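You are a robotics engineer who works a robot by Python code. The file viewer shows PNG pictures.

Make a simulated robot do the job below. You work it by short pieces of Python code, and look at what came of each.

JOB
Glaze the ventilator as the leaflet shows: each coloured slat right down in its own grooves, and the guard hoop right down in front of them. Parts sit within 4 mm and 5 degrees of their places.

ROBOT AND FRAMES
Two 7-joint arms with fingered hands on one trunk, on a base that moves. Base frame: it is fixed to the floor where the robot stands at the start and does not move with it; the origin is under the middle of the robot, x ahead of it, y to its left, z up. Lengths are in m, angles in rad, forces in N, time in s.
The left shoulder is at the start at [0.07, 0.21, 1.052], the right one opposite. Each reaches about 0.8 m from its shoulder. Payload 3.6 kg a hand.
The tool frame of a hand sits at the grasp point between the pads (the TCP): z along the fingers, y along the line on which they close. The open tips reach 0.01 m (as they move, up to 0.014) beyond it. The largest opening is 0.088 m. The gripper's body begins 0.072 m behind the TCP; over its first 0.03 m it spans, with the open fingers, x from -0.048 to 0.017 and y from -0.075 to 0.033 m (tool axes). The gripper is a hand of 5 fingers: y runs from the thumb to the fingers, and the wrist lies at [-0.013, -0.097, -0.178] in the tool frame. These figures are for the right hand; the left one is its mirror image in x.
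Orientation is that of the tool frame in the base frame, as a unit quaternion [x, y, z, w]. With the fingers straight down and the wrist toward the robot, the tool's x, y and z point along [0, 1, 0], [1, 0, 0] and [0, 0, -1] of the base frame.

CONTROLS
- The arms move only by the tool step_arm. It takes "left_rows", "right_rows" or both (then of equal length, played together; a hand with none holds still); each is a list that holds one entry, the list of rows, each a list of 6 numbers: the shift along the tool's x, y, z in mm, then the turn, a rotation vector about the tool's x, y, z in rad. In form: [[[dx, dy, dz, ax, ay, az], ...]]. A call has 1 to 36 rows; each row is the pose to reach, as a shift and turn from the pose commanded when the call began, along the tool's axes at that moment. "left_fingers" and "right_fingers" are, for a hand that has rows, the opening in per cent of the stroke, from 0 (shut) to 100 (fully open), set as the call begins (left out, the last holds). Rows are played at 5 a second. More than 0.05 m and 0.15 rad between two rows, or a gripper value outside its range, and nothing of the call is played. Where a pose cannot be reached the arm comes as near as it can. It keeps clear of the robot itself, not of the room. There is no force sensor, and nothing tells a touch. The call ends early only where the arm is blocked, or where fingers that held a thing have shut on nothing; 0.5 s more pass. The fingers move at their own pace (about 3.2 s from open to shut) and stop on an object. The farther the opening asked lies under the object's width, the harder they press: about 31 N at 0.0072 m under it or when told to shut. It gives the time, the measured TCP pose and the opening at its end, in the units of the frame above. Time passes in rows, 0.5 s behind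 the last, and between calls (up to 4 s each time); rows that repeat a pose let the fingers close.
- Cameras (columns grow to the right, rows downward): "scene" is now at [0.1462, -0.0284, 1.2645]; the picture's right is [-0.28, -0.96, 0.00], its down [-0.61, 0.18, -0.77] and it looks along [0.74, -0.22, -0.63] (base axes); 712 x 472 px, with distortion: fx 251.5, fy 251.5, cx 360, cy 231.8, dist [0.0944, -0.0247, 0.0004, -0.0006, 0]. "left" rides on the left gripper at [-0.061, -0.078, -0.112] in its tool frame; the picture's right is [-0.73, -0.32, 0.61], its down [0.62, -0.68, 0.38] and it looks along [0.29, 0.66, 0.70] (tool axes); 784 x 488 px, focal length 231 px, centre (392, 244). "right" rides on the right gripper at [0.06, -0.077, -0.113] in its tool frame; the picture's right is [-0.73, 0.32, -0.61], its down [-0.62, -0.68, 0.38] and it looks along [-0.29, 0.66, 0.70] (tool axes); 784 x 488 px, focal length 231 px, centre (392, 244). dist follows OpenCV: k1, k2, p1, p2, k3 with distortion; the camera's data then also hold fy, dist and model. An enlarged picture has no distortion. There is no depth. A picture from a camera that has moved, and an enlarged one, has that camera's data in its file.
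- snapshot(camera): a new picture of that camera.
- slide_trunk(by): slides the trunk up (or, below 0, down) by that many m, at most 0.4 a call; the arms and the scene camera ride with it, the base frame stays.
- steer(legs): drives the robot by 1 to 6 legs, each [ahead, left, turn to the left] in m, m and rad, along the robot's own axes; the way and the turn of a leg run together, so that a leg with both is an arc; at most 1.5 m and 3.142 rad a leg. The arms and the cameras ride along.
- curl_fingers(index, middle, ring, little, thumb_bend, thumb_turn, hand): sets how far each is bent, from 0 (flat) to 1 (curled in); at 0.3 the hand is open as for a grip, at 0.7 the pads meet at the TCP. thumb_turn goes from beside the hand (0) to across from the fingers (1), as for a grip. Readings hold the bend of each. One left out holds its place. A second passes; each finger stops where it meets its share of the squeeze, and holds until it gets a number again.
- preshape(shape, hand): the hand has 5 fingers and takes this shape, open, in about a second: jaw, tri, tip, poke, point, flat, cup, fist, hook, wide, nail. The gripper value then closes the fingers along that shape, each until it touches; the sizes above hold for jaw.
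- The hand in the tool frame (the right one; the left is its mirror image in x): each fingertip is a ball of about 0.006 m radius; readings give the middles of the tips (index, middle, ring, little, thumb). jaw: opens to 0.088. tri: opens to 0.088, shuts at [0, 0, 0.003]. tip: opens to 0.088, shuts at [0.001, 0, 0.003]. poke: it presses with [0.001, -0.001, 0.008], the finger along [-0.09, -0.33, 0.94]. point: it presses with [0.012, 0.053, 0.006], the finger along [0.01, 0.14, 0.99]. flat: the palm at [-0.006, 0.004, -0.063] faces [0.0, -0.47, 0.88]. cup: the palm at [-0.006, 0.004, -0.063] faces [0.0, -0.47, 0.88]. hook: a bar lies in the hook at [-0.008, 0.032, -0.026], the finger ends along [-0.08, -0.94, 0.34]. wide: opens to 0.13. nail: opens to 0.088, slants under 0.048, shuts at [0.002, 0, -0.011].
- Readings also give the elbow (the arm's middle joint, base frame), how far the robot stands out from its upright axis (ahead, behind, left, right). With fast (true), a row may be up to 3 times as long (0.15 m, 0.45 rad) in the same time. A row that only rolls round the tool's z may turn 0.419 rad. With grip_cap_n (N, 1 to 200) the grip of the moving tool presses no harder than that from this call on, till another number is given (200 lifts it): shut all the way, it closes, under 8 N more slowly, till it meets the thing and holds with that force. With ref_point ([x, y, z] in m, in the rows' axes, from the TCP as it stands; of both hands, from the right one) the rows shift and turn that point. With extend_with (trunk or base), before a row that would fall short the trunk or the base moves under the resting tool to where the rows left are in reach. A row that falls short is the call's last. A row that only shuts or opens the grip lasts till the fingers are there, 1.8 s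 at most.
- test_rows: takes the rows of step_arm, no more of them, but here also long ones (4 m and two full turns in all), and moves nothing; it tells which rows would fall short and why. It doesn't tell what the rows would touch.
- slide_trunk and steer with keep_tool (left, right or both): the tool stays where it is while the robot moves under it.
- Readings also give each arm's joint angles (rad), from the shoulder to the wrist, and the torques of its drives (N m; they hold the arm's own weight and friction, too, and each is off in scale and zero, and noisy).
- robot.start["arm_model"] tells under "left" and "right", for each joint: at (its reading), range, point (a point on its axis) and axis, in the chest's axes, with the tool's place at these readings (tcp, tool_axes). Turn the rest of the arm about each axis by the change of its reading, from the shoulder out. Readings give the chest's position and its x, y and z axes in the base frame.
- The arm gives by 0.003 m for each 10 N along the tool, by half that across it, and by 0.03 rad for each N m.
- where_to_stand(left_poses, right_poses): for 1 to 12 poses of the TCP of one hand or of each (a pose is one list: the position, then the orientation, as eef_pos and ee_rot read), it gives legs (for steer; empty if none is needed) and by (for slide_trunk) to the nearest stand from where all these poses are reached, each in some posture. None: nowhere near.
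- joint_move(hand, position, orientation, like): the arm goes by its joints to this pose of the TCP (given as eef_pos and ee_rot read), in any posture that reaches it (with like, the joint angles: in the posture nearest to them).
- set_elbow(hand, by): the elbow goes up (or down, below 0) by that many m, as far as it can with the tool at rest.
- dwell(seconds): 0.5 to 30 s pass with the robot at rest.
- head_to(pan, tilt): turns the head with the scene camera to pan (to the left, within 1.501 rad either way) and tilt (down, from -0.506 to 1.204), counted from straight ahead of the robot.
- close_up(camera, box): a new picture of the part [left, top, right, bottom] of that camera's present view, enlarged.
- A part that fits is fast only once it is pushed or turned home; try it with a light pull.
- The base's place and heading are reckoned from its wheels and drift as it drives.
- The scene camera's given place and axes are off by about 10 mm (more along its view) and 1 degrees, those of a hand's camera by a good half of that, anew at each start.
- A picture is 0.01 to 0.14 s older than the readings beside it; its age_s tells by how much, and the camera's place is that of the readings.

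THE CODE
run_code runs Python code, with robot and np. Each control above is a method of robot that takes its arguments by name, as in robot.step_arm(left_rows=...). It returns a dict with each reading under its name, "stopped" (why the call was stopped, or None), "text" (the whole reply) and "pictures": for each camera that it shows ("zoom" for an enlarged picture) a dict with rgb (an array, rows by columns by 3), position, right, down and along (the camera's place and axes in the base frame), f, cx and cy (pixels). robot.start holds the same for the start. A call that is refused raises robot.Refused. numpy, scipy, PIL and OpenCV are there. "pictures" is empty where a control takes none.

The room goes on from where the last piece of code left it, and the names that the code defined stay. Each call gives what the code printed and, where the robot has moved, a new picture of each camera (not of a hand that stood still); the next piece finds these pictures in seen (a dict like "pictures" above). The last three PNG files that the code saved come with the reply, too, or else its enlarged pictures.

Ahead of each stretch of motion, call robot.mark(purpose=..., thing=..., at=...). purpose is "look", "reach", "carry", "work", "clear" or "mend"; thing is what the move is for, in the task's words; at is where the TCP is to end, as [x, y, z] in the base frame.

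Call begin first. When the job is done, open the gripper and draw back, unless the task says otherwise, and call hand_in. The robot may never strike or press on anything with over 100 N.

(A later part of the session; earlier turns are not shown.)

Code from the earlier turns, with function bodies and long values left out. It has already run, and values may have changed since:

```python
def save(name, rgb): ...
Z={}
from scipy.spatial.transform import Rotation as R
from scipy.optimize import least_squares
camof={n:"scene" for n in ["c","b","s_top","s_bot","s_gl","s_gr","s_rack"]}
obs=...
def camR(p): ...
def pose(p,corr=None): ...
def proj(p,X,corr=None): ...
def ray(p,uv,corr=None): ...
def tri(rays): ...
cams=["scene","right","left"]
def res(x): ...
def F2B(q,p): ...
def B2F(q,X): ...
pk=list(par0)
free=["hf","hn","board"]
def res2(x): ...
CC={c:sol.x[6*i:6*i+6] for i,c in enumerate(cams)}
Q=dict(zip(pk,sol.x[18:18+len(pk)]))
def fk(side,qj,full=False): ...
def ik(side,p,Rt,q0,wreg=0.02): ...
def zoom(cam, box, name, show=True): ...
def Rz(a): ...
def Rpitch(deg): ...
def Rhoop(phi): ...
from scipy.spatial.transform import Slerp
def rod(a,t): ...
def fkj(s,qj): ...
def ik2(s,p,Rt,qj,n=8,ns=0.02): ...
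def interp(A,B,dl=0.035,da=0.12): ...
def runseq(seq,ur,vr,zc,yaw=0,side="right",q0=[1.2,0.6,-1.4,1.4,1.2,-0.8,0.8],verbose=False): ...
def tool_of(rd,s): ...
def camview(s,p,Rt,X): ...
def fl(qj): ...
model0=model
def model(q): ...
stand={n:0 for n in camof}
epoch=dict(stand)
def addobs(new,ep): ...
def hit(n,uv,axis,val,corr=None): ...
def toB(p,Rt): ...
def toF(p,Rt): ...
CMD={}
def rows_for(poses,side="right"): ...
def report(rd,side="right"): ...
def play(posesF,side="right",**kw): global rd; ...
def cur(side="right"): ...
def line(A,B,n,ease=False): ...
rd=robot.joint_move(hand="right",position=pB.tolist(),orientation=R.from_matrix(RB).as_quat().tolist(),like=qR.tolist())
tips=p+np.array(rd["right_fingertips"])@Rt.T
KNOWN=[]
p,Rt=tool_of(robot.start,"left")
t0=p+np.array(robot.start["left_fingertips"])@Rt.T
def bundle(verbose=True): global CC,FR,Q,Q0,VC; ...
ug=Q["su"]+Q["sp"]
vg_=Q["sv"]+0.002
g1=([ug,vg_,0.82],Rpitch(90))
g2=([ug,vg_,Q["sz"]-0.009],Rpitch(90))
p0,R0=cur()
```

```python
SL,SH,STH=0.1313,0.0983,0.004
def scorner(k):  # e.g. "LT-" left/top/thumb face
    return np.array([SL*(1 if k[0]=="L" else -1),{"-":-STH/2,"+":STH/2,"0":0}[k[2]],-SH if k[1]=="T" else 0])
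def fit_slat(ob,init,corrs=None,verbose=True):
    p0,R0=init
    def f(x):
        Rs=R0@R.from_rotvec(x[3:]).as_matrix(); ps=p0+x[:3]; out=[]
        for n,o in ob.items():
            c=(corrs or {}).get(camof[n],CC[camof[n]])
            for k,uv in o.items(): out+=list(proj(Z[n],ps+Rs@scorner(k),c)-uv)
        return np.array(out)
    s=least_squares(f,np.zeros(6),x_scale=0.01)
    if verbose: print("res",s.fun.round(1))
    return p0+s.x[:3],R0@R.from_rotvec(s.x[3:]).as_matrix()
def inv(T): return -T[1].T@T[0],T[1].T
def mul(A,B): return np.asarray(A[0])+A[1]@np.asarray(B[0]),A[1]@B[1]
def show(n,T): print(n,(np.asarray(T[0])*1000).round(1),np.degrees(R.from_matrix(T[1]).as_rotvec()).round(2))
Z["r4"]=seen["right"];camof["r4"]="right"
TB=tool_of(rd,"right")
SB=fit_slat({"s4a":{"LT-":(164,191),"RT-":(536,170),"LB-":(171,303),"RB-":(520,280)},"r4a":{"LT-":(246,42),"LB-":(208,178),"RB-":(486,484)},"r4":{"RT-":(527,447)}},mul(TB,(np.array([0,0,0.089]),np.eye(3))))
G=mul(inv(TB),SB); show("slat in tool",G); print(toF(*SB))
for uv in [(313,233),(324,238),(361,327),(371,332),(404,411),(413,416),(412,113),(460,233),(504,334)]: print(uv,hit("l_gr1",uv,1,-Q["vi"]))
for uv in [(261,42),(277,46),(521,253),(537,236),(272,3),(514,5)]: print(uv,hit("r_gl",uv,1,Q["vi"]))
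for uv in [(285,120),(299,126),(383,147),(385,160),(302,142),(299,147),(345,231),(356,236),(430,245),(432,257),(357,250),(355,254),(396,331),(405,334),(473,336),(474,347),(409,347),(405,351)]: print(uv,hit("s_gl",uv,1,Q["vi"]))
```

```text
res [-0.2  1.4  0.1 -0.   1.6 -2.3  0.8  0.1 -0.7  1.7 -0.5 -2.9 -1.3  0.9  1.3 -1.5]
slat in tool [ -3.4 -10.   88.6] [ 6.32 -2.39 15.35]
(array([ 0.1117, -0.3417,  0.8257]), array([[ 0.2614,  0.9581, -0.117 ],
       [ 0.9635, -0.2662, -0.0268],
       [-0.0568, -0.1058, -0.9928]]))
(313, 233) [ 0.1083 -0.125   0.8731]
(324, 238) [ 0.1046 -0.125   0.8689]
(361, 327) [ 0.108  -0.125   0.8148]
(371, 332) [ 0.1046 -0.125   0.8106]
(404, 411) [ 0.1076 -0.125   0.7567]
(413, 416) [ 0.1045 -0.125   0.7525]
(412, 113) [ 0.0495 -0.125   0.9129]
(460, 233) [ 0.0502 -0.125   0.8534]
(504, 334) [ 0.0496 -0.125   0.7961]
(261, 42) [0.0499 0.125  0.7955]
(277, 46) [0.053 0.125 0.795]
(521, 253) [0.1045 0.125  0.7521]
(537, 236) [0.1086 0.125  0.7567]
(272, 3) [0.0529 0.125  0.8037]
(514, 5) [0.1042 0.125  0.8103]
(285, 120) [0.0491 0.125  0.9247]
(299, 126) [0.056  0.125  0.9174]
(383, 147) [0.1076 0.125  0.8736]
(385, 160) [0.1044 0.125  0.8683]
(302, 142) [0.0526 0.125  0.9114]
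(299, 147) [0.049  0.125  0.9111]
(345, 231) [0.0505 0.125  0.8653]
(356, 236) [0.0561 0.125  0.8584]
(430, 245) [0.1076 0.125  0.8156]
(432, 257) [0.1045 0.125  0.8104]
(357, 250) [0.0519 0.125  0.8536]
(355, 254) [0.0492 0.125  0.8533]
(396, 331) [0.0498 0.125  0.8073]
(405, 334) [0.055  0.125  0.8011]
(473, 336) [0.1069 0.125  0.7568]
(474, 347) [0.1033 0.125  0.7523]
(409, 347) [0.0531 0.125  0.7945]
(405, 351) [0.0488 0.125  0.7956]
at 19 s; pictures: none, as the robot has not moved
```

```python
from scipy.interpolate import CubicSpline, PchipInterpolator
from scipy.spatial.transform import RotationSpline
def smooth(W,dl=0.035,da=0.11,nmin=3):
    Ps=np.array([w[0] for w in W],float); Rs=R.from_matrix(np.array([w[1] for w in W]))
    d=[max(np.linalg.norm(Ps[i+1]-Ps[i])/dl,(Rs[i+1]*Rs[i].inv()).magnitude()/da,1e-3) for i in range(len(W)-1)]
    s=np.concatenate([[0],np.cumsum(d)]); fp=PchipInterpolator(s,Ps); fr=RotationSpline(s,Rs) if len(W)>2 else Slerp(s,Rs)
    n=max(nmin,int(np.ceil(s[-1]))+2); w=np.minimum(1,np.minimum(np.arange(1,n+1),np.arange(n,0,-1))/3); t=np.minimum(np.cumsum(w)/w.sum()*s[-1],s[-1])
    return [(fp(x),fr(x).as_matrix()) for x in t]
def test(posesF,side="right"):
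    r=robot.test_rows(**{side+"_rows":[rows_for([toB(*x) for x in posesF],side)]}); print(len(posesF),r["text"]); return r
GZ=[0.8016,0.8598,0.918]; dG=np.array([np.cos(np.radians(40)),0,-np.sin(np.radians(40))])
def groove(i,s): return np.array([0.05,0,GZ[i]])+s*dG,Rpitch(40)
def tool_for(S): return mul(S,inv(G))
W=[cur()]+[tool_for(S) for S in [(np.array([0.065,-0.338,0.845]),Rpitch(68)),(np.array([0.015,-0.285,0.85]),Rpitch(46)),(np.array([0.012,-0.09,0.838]),Rpitch(40)),groove(0,-0.025)]]
path=smooth(W); r=test(path); print({k:v for k,v in r.items() if k!="text"})
```

```text
19 every row is in reach
right fingertips at the last pose, as now bent (base frame): [[0.696, 0.145, 0.875], [0.695, 0.132, 0.877], [0.691, 0.117, 0.879], [0.683, 0.106, 0.886], [0.688, 0.141, 0.869]]
{'stopped': None, 'every row is in reach': '', 'right fingertips at the last pose, as now bent (base frame)': [[0.696, 0.145, 0.875], [0.695, 0.132, 0.877], [0.691, 0.117, 0.879], [0.683, 0.106, 0.886], [0.688, 0.141, 0.869]], 'pictures': {}}
at 19 s; pictures: scene
```

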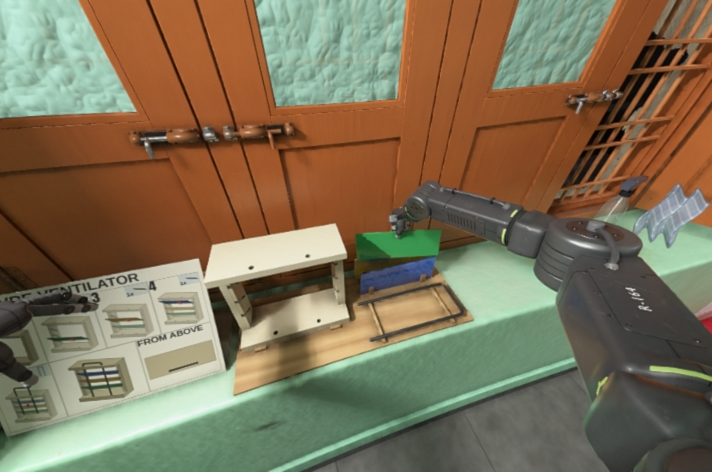

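```python
robot.mark(purpose="carry",thing="green slat",at=F2B(Q,tool_for(groove(0,0.0734))[0]).tolist())
play(smooth(W,0.03,0.09))
zoom("right",[130,60,600,470],"r5a"); zoom("scene",[205,255,375,375],"s5a"); zoom("left",[480,70,680,290],"l5a")
```

```text
t 25.4 stopped None F [-0.0379  0.002   0.8745] err mm [-0.1  1.1 -0.1] rot err [0.0018 0.0024 0.0013] w 0.0
 q [0.379, 0.342, -1.178, 1.775, -1.117, -0.963, 1.372] tau [9.55, -2.68, 4.1, 6.21, -1.32, 0.06, 0.0] chest [0.1807, 0.1924, 1.1884]
 tips [[0.0048, 0.0044, 0.0033], [-0.0091, 0.0027, 0.0028], [-0.0233, 0.0015, 0.0], [-0.0341, 0.0, -0.0106], [0.0001, -0.0057, 0.0004]] [0.68, 0.71, 0.71, 0.73, 0.68, 1.0]
["right joints allow a turn about the tool's z of: [1.047, -3.491]"]
at 25 s; pictures: scene, right, r5a.png, s5a.png, l5a.png
```

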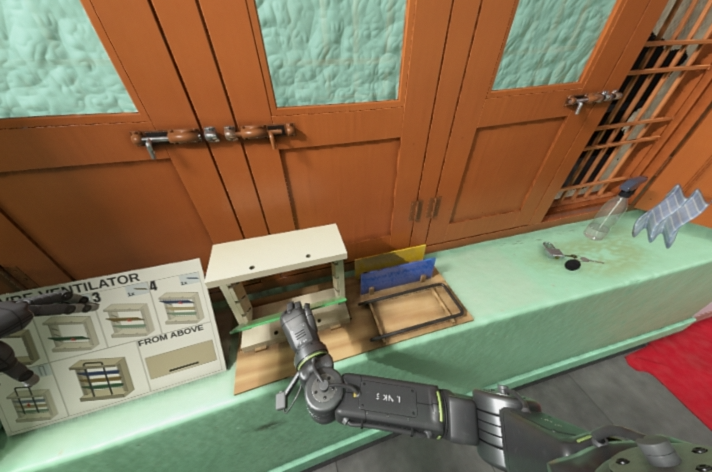

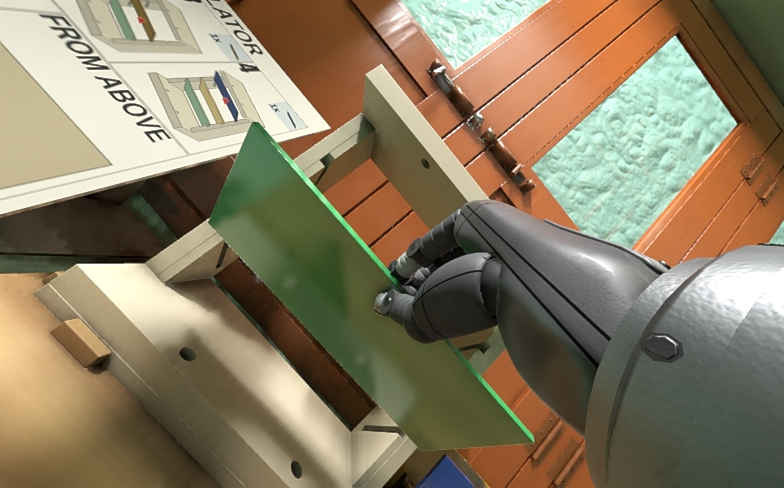

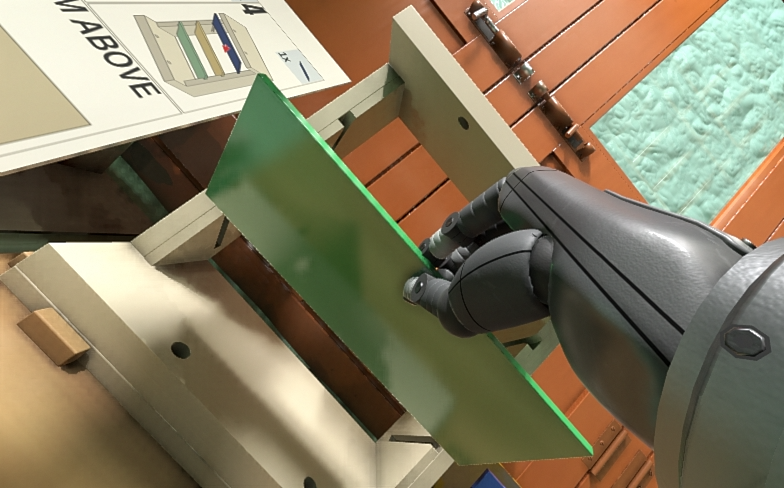

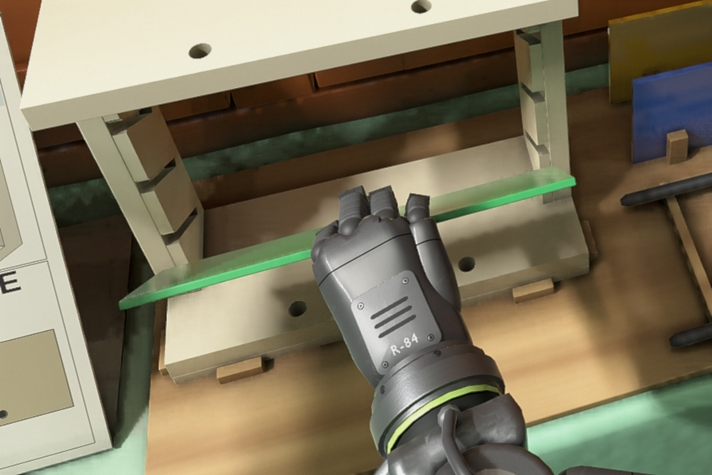

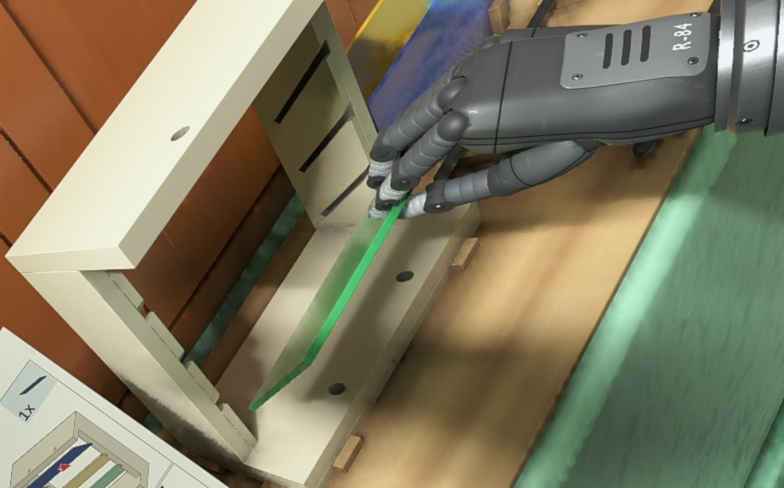

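```python
zoom("right",[120,190,280,300],"r5l"); zoom("right",[280,385,440,487],"r5r"); zoom("scene",[222,295,282,345],"s5l")
```

```text
at 25 s; pictures: r5l.png, r5r.png, s5l.png
```

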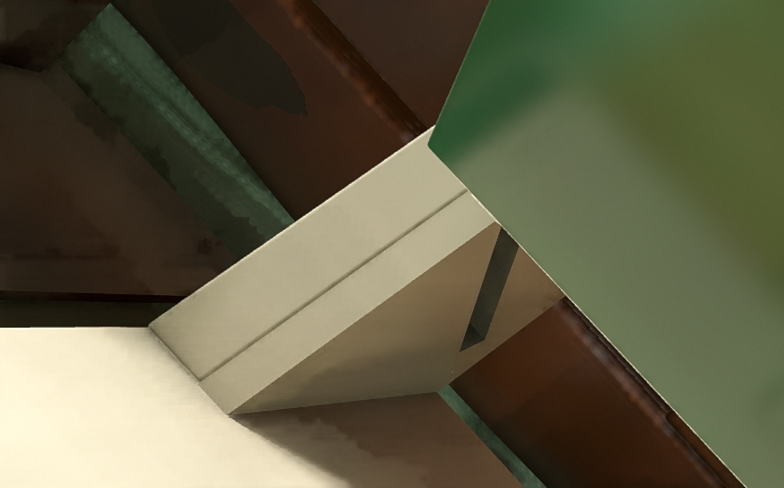

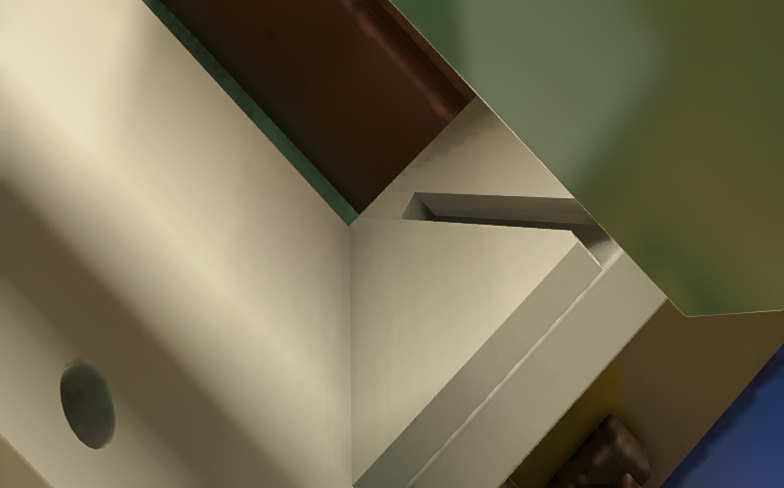

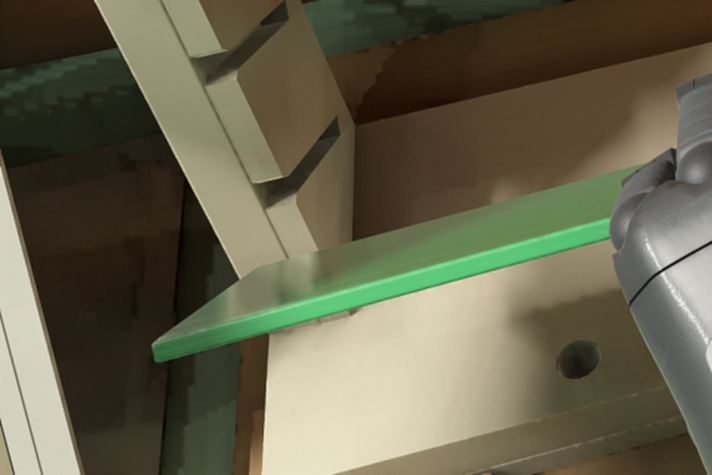

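```python
zoom("scene",[312,268,362,322],"s5r"); zoom("left",[495,215,575,285],"l5l")
```

```text
at 25 s; pictures: s5r.png, l5l.png
```

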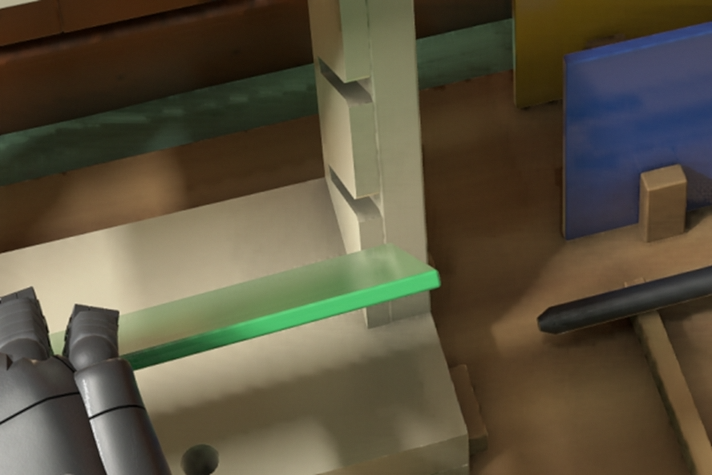

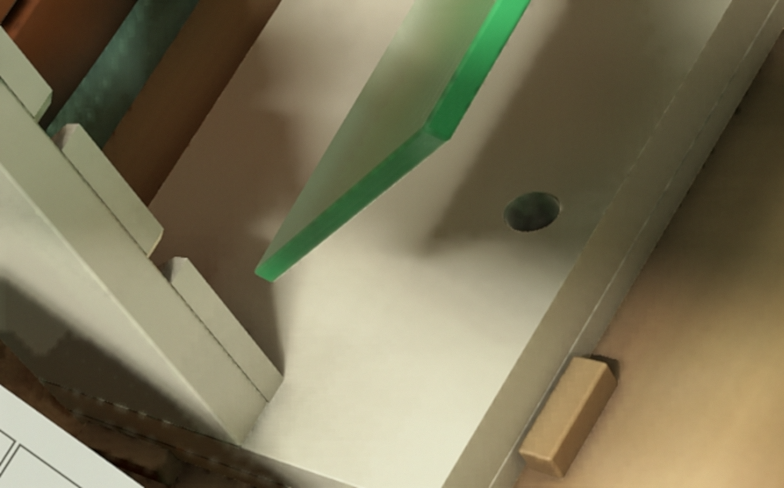

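```python
Q.update(geu=0.1062,gez=0.7545,gw=0.006,gp=0.0582,gml=0.7955,gmu=0.8073); pk=list(Q)
def model(q):
    M=model0(q); M["RPb"]=np.array((q["D"],-q["vi"],q["zb"]))
    for nm,sg in (("L",1),("R",-1)):
        for i in range(3):
            dz=i*q["gp"]
            for c,s in (("+",1),("-",-1)): M[f"{nm}E{c}{i}"]=np.array([q["geu"]+s*q["gw"]/2*0.643,sg*q["vi"],q["gez"]+dz+s*q["gw"]/2*0.766])
            for c,k in (("l","gml"),("u","gmu")):
                M[f"{nm}M{c}{i}"]=np.array([q["pu"],sg*q["vi"],q[k]+dz]); M[f"{nm}M{c}g{i}"]=np.array([q["pu"],sg*q["vg"],q[k]+dz])
    return M
addobs({"r5l":{"LPo":(149,326),"LPg":(200,381),"LPi":(230,414),"LPb":(441,391),"LE-0":(460,351),"LE+0":(484,340),"LMl0":(495,222)},
"r5r":{"RPb":(351,226),"RE-0":(402,219),"RE+0":(415,192),"RMl0":(578,243),"RMlg0":(601,270),"BHR":(88,404),"RPi":(354,484)},
"s5l":{"LMu0":(283,177),"LMug0":(253,183),"LMl0":(296,203),"LMlg0":(266,209),"LMu1":(226,50),"LMug1":(192,57),"LMl1":(238,77),"LPb":(356,126),"BHL":(578,359),"LPo":(270,334),"LE+0":(337,117),"LE-0":(340,136),"LE-1":(289,19)},
"s5r":{"RMu0":(356,198),"RMug0":(380,193),"RMu1":(345,82),"RMug1":(371,76),"RPi":(368,329),"RPo":(431,313),"BHR":(199,461)},
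"l5l":{"LPi":(283,378),"LPg":(269,402),"LPo":(243,446),"BHL":(532,212),"LMl0":(186,258),"LMu0":(163,230),"LMl1":(78,124),"LMu1":(52,92)},
"l5a":{"THL":(179,133),"TFL":(119,247),"TBL":(5,256),"TFLb":(135,268),"BHR":(405,276),"RPb":(316,228),"RE+2":(275,119),"RE-2":(282,123),"RE+1":(300,169),"RE-1":(306,172),"RE+0":(322,213),"RE-0":(327,216)},
"s5a":{"THL":(200,51),"TFL":(20,107),"TFLb":(33,130),"BFL":(164,364),"BFR":(589,251)},
"r5a":{"TFL":(411,5),"TFLb":(394,15),"BFL":(49,243),"BHL":(180,350)}},5)
bundle()
TB=tool_of(rd,"right")
SB=fit_slat({"r5l":{"LB-":(428,145)},"r5r":{"RB-":(686,317)},"r5a":{"LT-":(259,74),"RT-":(588,457)},"s5l":{"LT+":(152,344),"LT-":(157,363),"LB+":(256,268)},"s5r":{"RT+":(438,269),"RT-":(440,288),"RB+":(387,244)},"l5l":{"LB+":(255,272),"LB-":(273,282),"LT+":(425,128),"LT-":(449,141)}},mul(TB,G),{c:CC[c]+VC[(5,c)] for c in cams})
G=mul(inv(TB),SB); show("slat in tool",G)
def groove(i,s):
    L=(Q["geu"]-Q["pu"])/dG[0]; return np.array([Q["geu"],0,Q["gez"]+i*Q["gp"]])+(s-L)*dG,Rpitch(40)
def rel(SF,i):
    E=mul(inv(groove(i,0)),SF); show("slat in groove frame",E); print("corners",[(k,((E[0]+E[1]@scorner(k))*1000).round(1).tolist()) for k in ("LB0","RB0","LT0","RT0")])
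rel(toF(*SB),0)
```

```text
rms 0.784210604740701 3.3935356761128332 odo [ 0.0039  0.0028 -0.0041]
{'scene': array([ 0.0072,  0.0031, -0.0146,  0.008 ,  0.0031,  0.0016]), 'right': array([ 0.0021, -0.0035, -0.0005,  0.0044, -0.0107, -0.0089]), 'left': array([-0.0056, -0.0096, -0.001 , -0.004 , -0.0006,  0.0024])}
(0, 'left') [ 0.0001 -0.0012  0.0002  0.0008  0.0006 -0.0003]
(0, 'right') [-0.     -0.0001 -0.0004  0.0006  0.0001  0.0017]
(0, 'scene') [ 0.0005 -0.0003 -0.     -0.0002 -0.0002 -0.0004]
(1, 'left') [-0.0008  0.0006 -0.0009  0.0005 -0.0002 -0.0008]
(1, 'right') [-0.0009 -0.0007  0.0006  0.0015 -0.0009 -0.0013]
(1, 'scene') [-0.0006 -0.0003  0.0008 -0.0007  0.0006  0.0002]
(2, 'left') [ 0.0002  0.     -0.0004  0.0002  0.0001 -0.0003]
(2, 'right') [ 0.0009  0.0003 -0.0004 -0.0003  0.0007 -0.0005]
(2, 'scene') [-0.0001  0.     -0.0001  0.     -0.0001 -0.0003]
(5, 'left') [ 0.     -0.0003  0.001  -0.002  -0.0006  0.0017]
(5, 'right') [-0.0004  0.0002 -0.0001 -0.0013 -0.0015 -0.0007]
(5, 'scene') [ 0.0004  0.0007 -0.0008  0.0012 -0.0002  0.0005]
{'hf': array([ 0.0419, -0.1853,  0.7255]), 'hn': array([-0.0776, -0.1849,  0.7243]), 'board': array([-0.0947, -0.5151,  0.7064])}
{'x0': (0.7275, 0.0007), 'y0': (0.1334, 0.0006), 'yaw': (-0.1443, 0.0015), 'W': (0.1476, 0.0002), 'D': (0.1197, 0.0003), 'zt': (0.9983, 0.0005), 'tt': (0.0173, 0.0001), 'zb': (0.7365, 0.0007), 'hu': (0.0155, 0.0001), 'hv': (0.06, 0.0001), 'pu': (0.0501, 0.0001), 'vi': (0.125, 0.0002), 'vg': (0.1333, 0.0002), 'su': (0.0889, 0.0005), 'sv': (-0.3403, 0.0005), 'sL': (0.1313, 0.0003), 'sp': (0.0339, 0.0002), 'sz': (0.8077, 0.0007), 'sz0': (0.7094, 0.001), 'syaw': (-0.0013, 0.0015), 'geu': (0.1059, 0.0003), 'gez': (0.755, 0.0007), 'gw': (0.0059, 0.0001), 'gp': (0.0581, 0.0002), 'gml': (0.7955, 0.0006),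 'gmu': (0.8081, 0.0006)}
[('r2c', [-3.0, 6.0]), ('r2c', [-1.0, -3.0]), ('r2c', [0.0, 3.0]), ('r2c', [8.0, -6.0]), ('l2b', [4.0, -2.0]), ('l2b', [-5.0, 6.0]), ('l2b', [-3.0, 5.0]), ('l2b', [4.0, 2.0]), ('l2b', [5.0, -1.0]), ('s2b', [-1.0, 2.0]), ('s2b', [-1.0, -0.0]), ('s2b', [-1.0, -1.0]), ('s_rh', [3.0, 1.0]), ('s_rh', [0.0, -2.0]), ('s_rh', [-2.0, -0.0]), ('s_lh', [0.0, -1.0]), ('s_lh', [2.0, -1.0]), ('s_lh', [-1.0, -4.0])]
res [-0.6 -3.4 -1.  -0.7 -2.7 -0.2  3.6  0.8  3.1 -0.8  1.  -2.5 -0.2  0.8 -0.7  2.1  0.5 -2.7  4.5 -0.2  0.8  0.7 -0.8 -0.6  0.7  2.4 -0.9  0.3]
slat in tool [ -1.6 -21.8  86.1] [13.22 -1.14 14.21]
slat in groove frame [ -0.4 -12.5 -25.8] [ 7.09  0.35 -1.26]
corners [('LB0', [130.9, -15.3, -26.8]), ('RB0', [-131.6, -9.6, -24.8]), ('LT0', [130.4, -3.1, -124.4]), ('RT0', [-132.1, 2.5, -122.4])]
at 25 s; pictures: none, as the robot has not moved
```

```python
T=groove(0,-0.007); T=(T[0]+T[1][:,1]*0.0007,T[1])
play(line(cur(),tool_for(T),5,True))
zoom("right",[150,170,290,290],"r6l"); zoom("right",[320,385,470,487],"r6r"); zoom("scene",[222,270,362,350],"s6a")
```

```text
t 26.7 stopped None F [-0.0221  0.0031  0.864 ] err mm [ 0.2  0.5 -0.6] rot err [-0.0004  0.0003  0.0005] w 0.0
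 q [0.393, 0.297, -1.203, 1.606, -1.353, -0.97, 1.588] tau [10.44, -2.27, 3.99, 6.05, -1.25, -0.24, -0.02] chest [0.1809, 0.1926, 1.1884]
 tips [[0.0048, 0.0044, 0.0033], [-0.0076, 0.0026, 0.0027], [-0.0233, 0.0015, 0.0], [-0.0341, 0.0, -0.0106], [0.0017, -0.0073, 0.0019]] [0.69, 0.71, 0.71, 0.73, 0.68, 1.0]
["right joints allow a turn about the tool's z of: [1.047, -4.014]"]
at 27 s; pictures: scene, right, r6l.png, r6r.png, s6a.png
```

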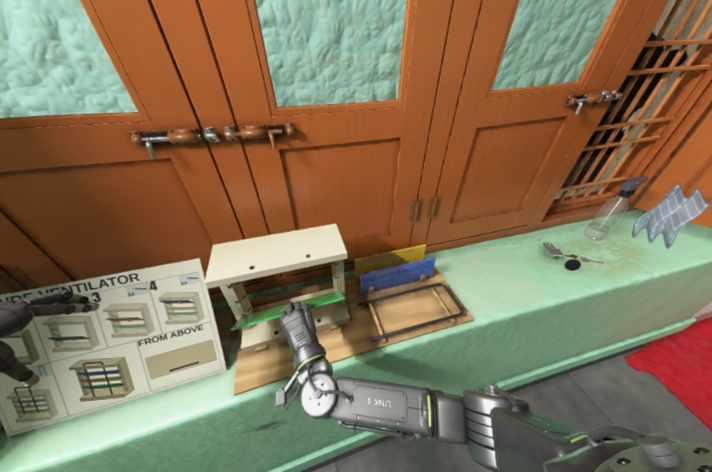

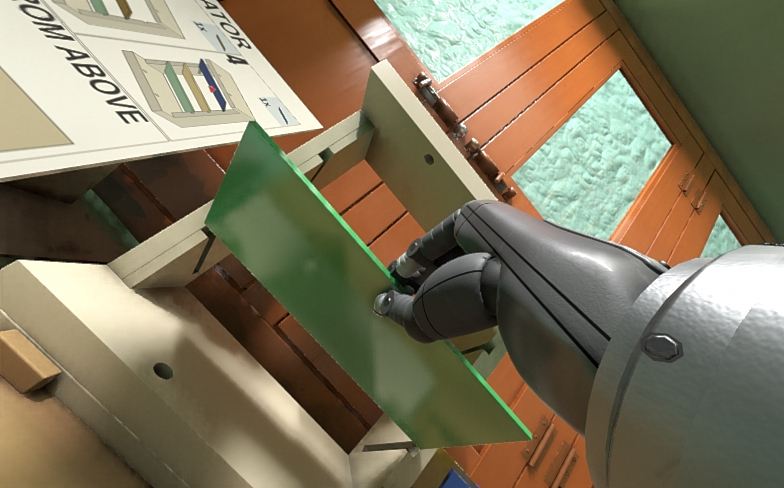

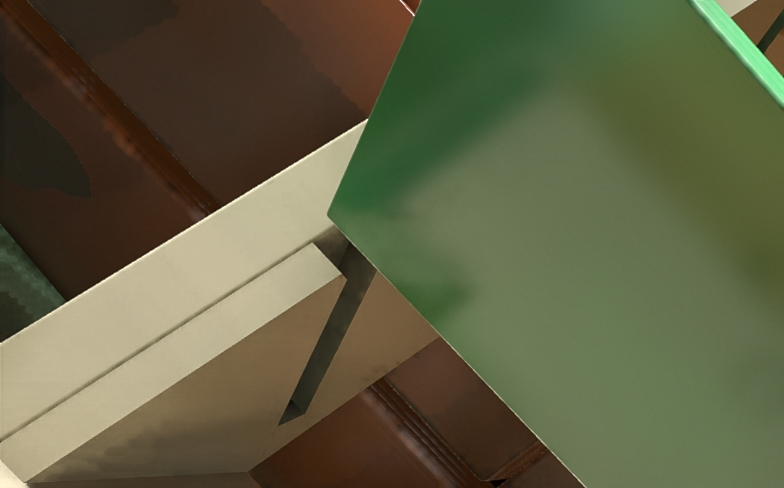

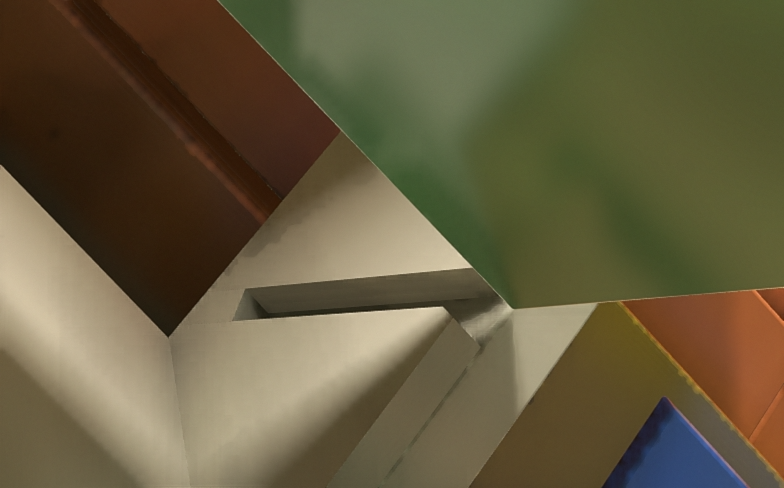

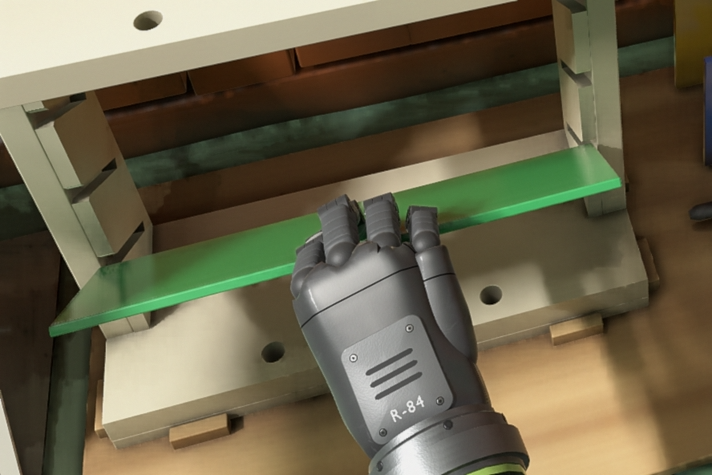

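```python
zoom("left",[485,205,570,285],"l6l"); zoom("left",[520,120,610,205],"l6r"); zoom("right",[130,60,600,470],"r6a")
```

```text
at 27 s; pictures: l6l.png, l6r.png, r6a.png
```

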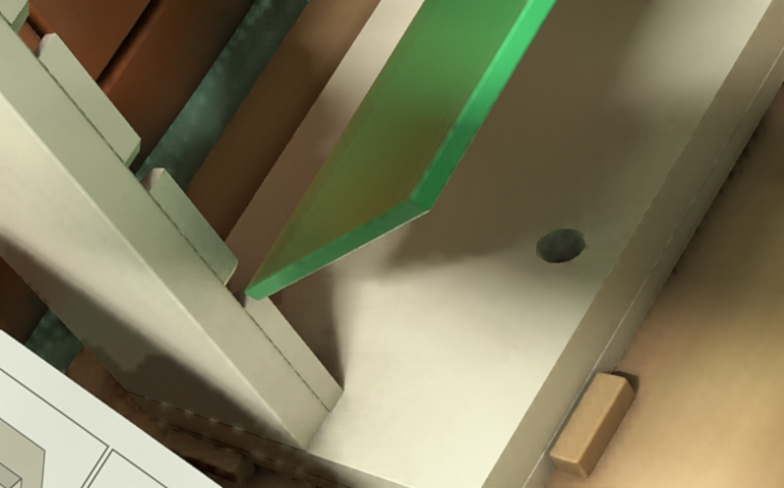

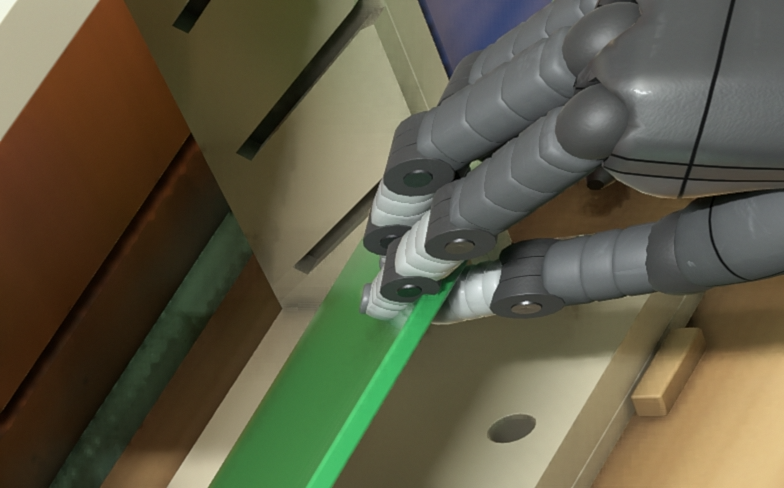

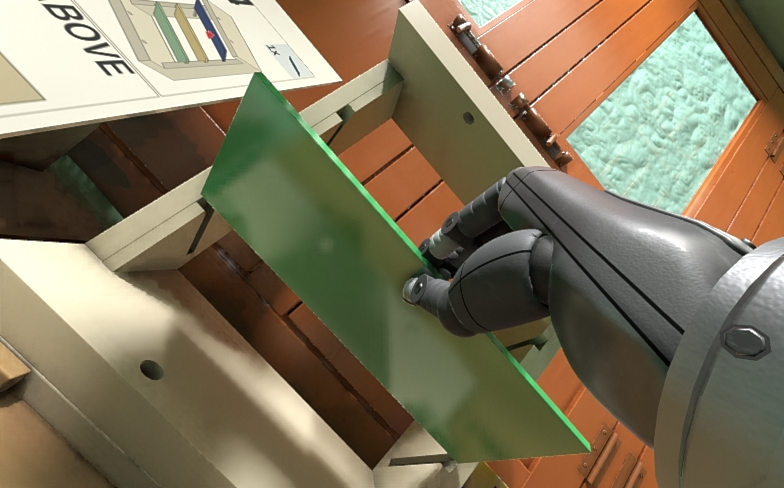

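```python
def fit_views(ob,verbose=True):
    M=model(Q); out={}
    for c in cams:
        L=[(n,k,uv) for n,o in ob.items() if camof[n]==c for k,uv in o.items() if k in M]
        if not L: out[c]=CC[c]; continue
        f=lambda x: np.concatenate([(proj(Z[n],F2B(Q,M[k]),CC[c]+x)-uv)/1.2 for n,k,uv in L]+[x[:3]/0.001,x[3:]/0.002])
        s=least_squares(f,np.zeros(6),x_scale=0.001); out[c]=CC[c]+s.x
        if verbose: print(c,s.x,"max res",np.abs(s.fun[:-6]).max().round(1))
    return out
def measure(ob,i):
    global G,SF
    C=fit_views(ob); TB=tool_of(rd,"right")
    so={n:{k:uv for k,uv in o.items() if len(k)==3 and k[1] in "TB" and k[2] in "+-0"} for n,o in ob.items()}
    SB=fit_slat(so,mul(TB,G),C); show("slat in tool",mul(inv(TB),SB)); G=mul(inv(CMD["right"]),SB); SF=toF(*SB); rel(SF,i)
measure({"r6l":{"LB-":(327,214),"LMl0":(342,276),"LMlg0":(312,243),"LE-0":(278,425),"LE+0":(303,414),"LPi":(27,484),"LPb":(247,470)},
"r6r":{"RB-":(512,309),"RPb":(170,337),"RE-0":(232,321),"RE+0":(246,289),"RMl0":(456,320),"RMlg0":(480,347)},
"r6a":{"LT-":(254,73),"RT-":(586,453),"BHL":(152,370),"TFLb":(400,9)},
"s6a":{"LT+":(48,328),"LT-":(51,338),"LB+":(102,267),"RT+":(620,178),"RT-":(621,187),"RB+":(592,143),"BHL":(273,352),"BHR":(490.5,295),"THL":(148,20),"BFL":(102,428),"LPb":(154,224),"LMu0":(114,253),"RPi":(588,218)},
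"l6l":{"LB+":(244,291),"LB-":(257,301),"LT+":(412,198),"LT-":(430,210),"BHL":(561,245.5),"LPi":(343,391),"LMu0":(237,260),"LMl1":(161,168),"LMu1":(140,141),"LMl2":(54,33)},
"l6r":{"BHR":(511,428),"RE+0":(295,266),"RE-0":(306,274),"RE+1":(237,153),"RE-1":(250,160),"RPb":(282,306)}},0)
```

```text
scene [-0.      0.0003  0.0004  0.0004  0.0002  0.001 ] max res 3.5
right [-0.0008 -0.0011 -0.0004 -0.0018  0.0022 -0.0004] max res 3.0
left [-0.0002  0.0008  0.0003  0.0007 -0.0001  0.0019] max res 1.8
res [ 0.5 -0.6 -0.4 -0.7  0.   0.7  2.6  1.4  2.7  0.6  1.5 -0.6 -3.1  2.3  0.8  0.4  1.4 -0.6 -0.5  0.3  0.8  1.1  0.7 -1.3 -0.7  1.9 -1.5 -0.3]
slat in tool [ -0.4 -22.7  86.3] [13.58 -0.66 13.43]
slat in groove frame [ 1.5 -0.8 -6.1] [ 0.42  0.34 -0.86]
corners [('LB0', [132.8, -2.8, -6.8]), ('RB0', [-129.8, 1.2, -5.3]), ('LT0', [132.2, -2.0, -105.1]), ('RT0', [-130.4, 1.9, -103.6])]
at 27 s; pictures: none, as the robot has not moved
```

```python
play([tool_for(groove(0,s)) for s in (-0.005,-0.003,0.0,0.004,0.009,0.014)])
zoom("right",[130,60,600,487],"r7a"); zoom("scene",[222,270,362,350],"s7a"); zoom("left",[485,205,570,285],"l7l")
```

```text
t 28.2 stopped None F [-0.0085 -0.0006  0.8528] err mm [-1.7 -2.3  1. ] rot err [0.0003 0.0013 0.0034] w 0.0
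 q [0.415, 0.272, -1.199, 1.513, -1.391, -0.962, 1.67] tau [10.91, -5.58, 2.96, 5.7, -0.81, 0.96, 0.0] chest [0.1805, 0.1904, 1.1876]
 tips [[0.0048, 0.0044, 0.0033], [-0.0087, 0.0034, 0.0028], [-0.0232, 0.0008, 0.001], [-0.0345, 0.0035, -0.0114], [0.0006, -0.0073, 0.0003]] [0.69, 0.71, 0.71, 0.71, 0.68, 1.0]
["right joints allow a turn about the tool's z of: [1.047, -4.014]"]
at 28 s; pictures: scene, right, r7a.png, s7a.png, l7l.png
```

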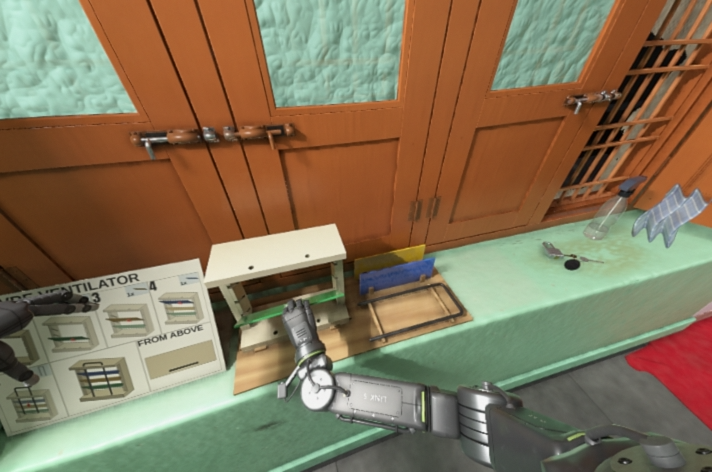

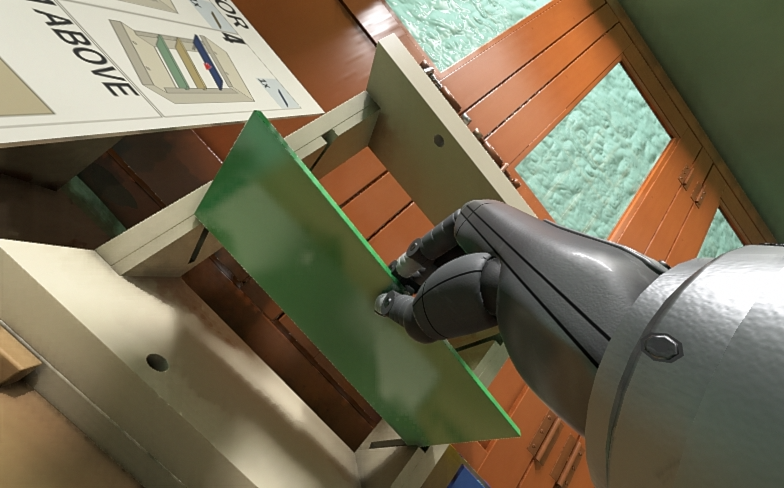

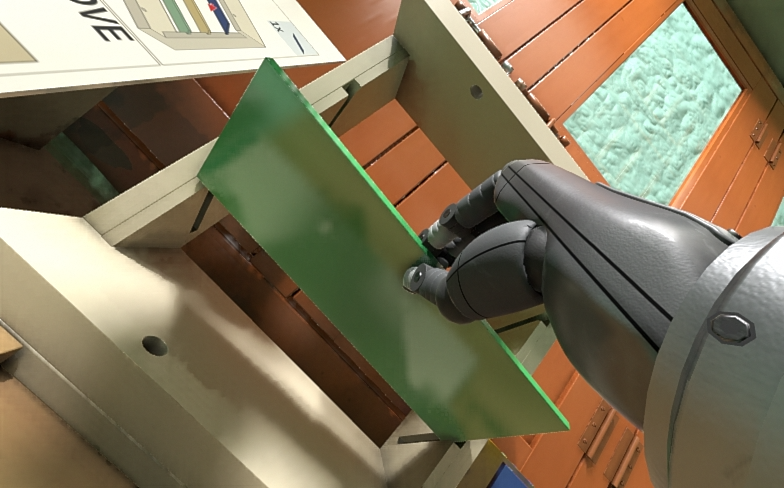

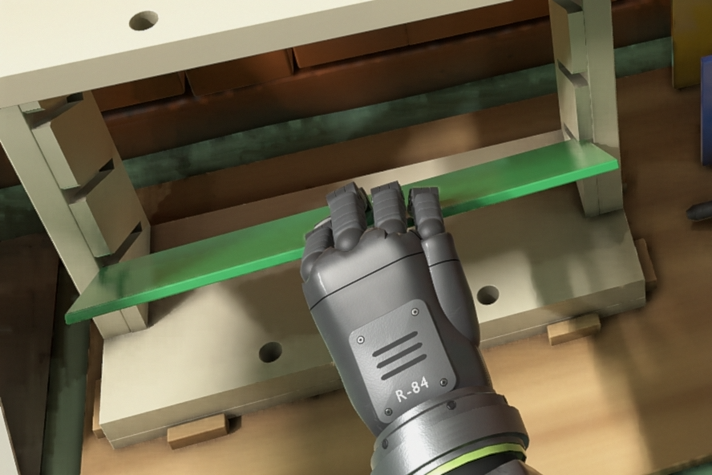

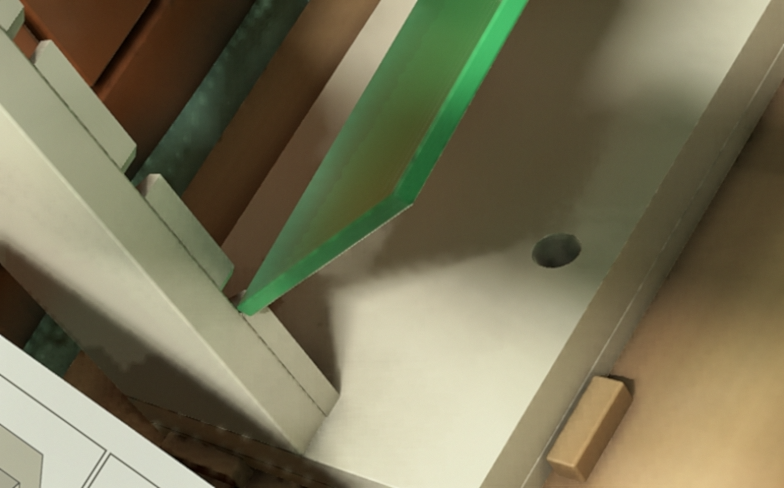

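```python
zoom("right",[140,165,280,285],"r7l"); zoom("right",[320,385,470,487],"r7r"); zoom("scene",[222,285,277,335],"s7l")
```

```text
at 28 s; pictures: r7l.png, r7r.png, s7l.png
```

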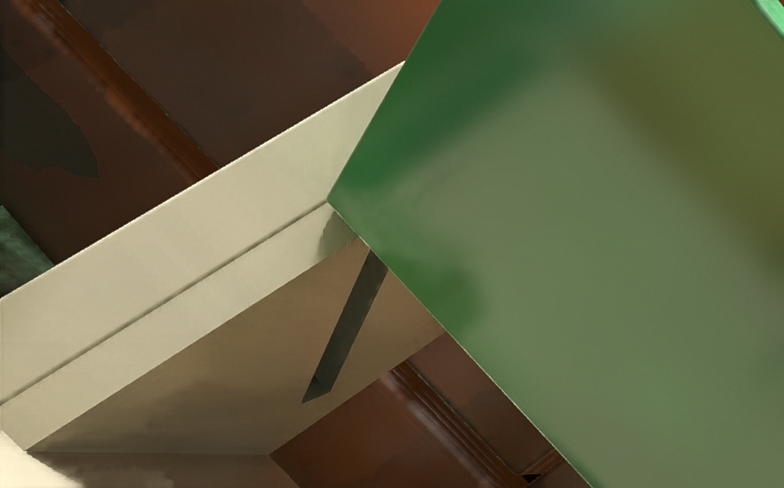

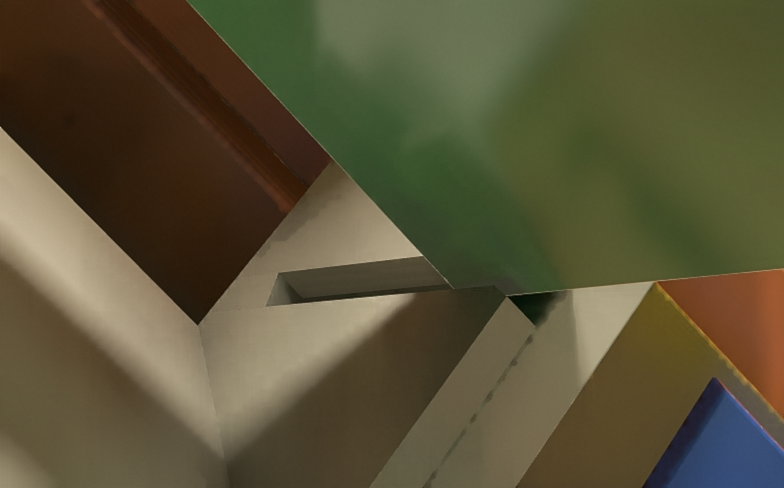

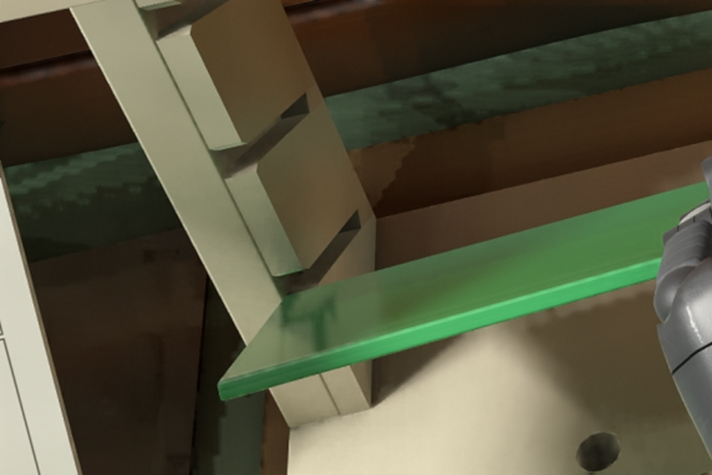

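```python
Gold=G
measure({"r7l":{"LB-":(328,200),"LE-0":(301,404),"LE+0":(329,391),"LPi":(28,453),"LPb":(269,456)},
"r7r":{"RPb":(200,325),"RE-0":(266,306),"RE+0":(280,273),"RMl0":(506,297),"RMlg0":(535,327)},
"r7a":{"LT-":(266,58),"RT-":(566,432),"BHL":(154.5,346)},
"s7a":{"LT+":(65,315),"LT-":(67,324),"LB+":(101,267),"RT+":(617,160),"RT-":(619,169),"BHL":(270,352),"BHR":(488,295),"THL":(144,21),"BFL":(99,428),"LPb":(151,224),"RPi":(585,218)},
"s7l":{"LT+":(218,381),"LT-":(222,401),"LB+":(284,298),"LMu0":(304,270),"LMug0":(272,276),"LMl1":(256,167),"LPb":(376,219),"BHL":(598,452),"LPi":(371,407)},
"l7l":{"LB+":(237,309),"LB-":(251,315),"LT+":(394,194),"LT-":(413,204),"BHL":(556,250.5),"LPi":(339,398),"LMu0":(233,266),"LMl1":(158,174),"LMu1":(136,147),"LMl2":(51,40)}},0)
show("mouth lower lip",mul(inv(groove(0,0)),(model(Q)["LMlg0"],np.eye(3)))); show("upper",mul(inv(groove(0,0)),(model(Q)["LMug0"],np.eye(3))))
```

```text
scene [ 0.0002  0.0005  0.0003  0.0007 -0.0002 -0.0003] max res 4.1
right [ 0.0003 -0.0004 -0.0007  0.0003  0.0005  0.0008] max res 1.3
left [-0.0006  0.0001  0.0005  0.0005 -0.0011 -0.0009] max res 1.7
res [-0.3 -2.4 -0.4  0.4  2.4 -0.1  1.1 -0.   0.8 -0.3  0.   1.5  1.3  0.2  1.  -1.1  1.9  2.7  1.1 -1.2  0.6 -0.2  0.4 -0.5 -0.9  0.9 -0.4  1.1 -2.4  0.2]
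slat in tool [  4.4 -23.9  85.1] [15.64  3.33 12.72]
slat in groove frame [ 1.7 -2.6 10.8] [ 2.56  3.74 -1.23]
corners [('LB0', [132.7, -5.2, 2.1]), ('RB0', [-129.3, 0.0, 19.4]), ('LT0', [126.3, -0.8, -95.9]), ('RT0', [-135.6, 4.5, -78.6])]
mouth lower lip [133.3  -4.8   4.1] [-97.52 -97.52 -45.48]
upper [133.3   4.8  -4.1] [-97.52 -97.52 -45.48]
at 28 s; pictures: none, as the robot has not moved
```

```python
def gpose(i,pmm,deg=(0,0,0)): return mul(groove(i,0),(np.array(pmm,float)/1000,R.from_rotvec(np.radians(deg)).as_matrix()))
robot.mark(purpose="mend",thing="green slat",at=F2B(Q,tool_for(gpose(0,(0.3,0.5,4.5),(0,2.8,0.2)))[0]).tolist())
play([tool_for(gpose(0,(1.2,-2.0,5.5),(2.0,3.4,-1.0))),tool_for(gpose(0,(0.7,-0.6,4.0),(1.0,3.0,-0.4))),tool_for(gpose(0,(0.3,0.5,4.0),(0,2.8,0.2)))])
zoom("right",[140,165,280,285],"r8l"); zoom("scene",[222,270,362,350],"s8a"); zoom("left",[485,205,570,285],"l8l")
```

```text
t 29.2 stopped None F [-0.0128  0.0012  0.856 ] err mm [-0.3 -0.5  0.3] rot err [-0.0049  0.0039  0.004 ] w 0.0
 q [0.401, 0.253, -1.208, 1.497, -1.449, -1.016, 1.689] tau [11.06, -3.98, 3.42, 6.02, -1.31, -0.29, -0.05] chest [0.1815, 0.1918, 1.1884]
 tips [[0.0048, 0.0044, 0.0033], [-0.0087, 0.0034, 0.0028], [-0.0233, 0.0014, 0.0011], [-0.0358, 0.0049, -0.0107], [0.0004, -0.0072, 0.0017]] [0.69, 0.71, 0.71, 0.71, 0.68, 1.0]
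["right joints allow a turn about the tool's z of: [0.873, -4.014]"]
at 29 s; pictures: scene, right, r8l.png, s8a.png, l8l.png
```

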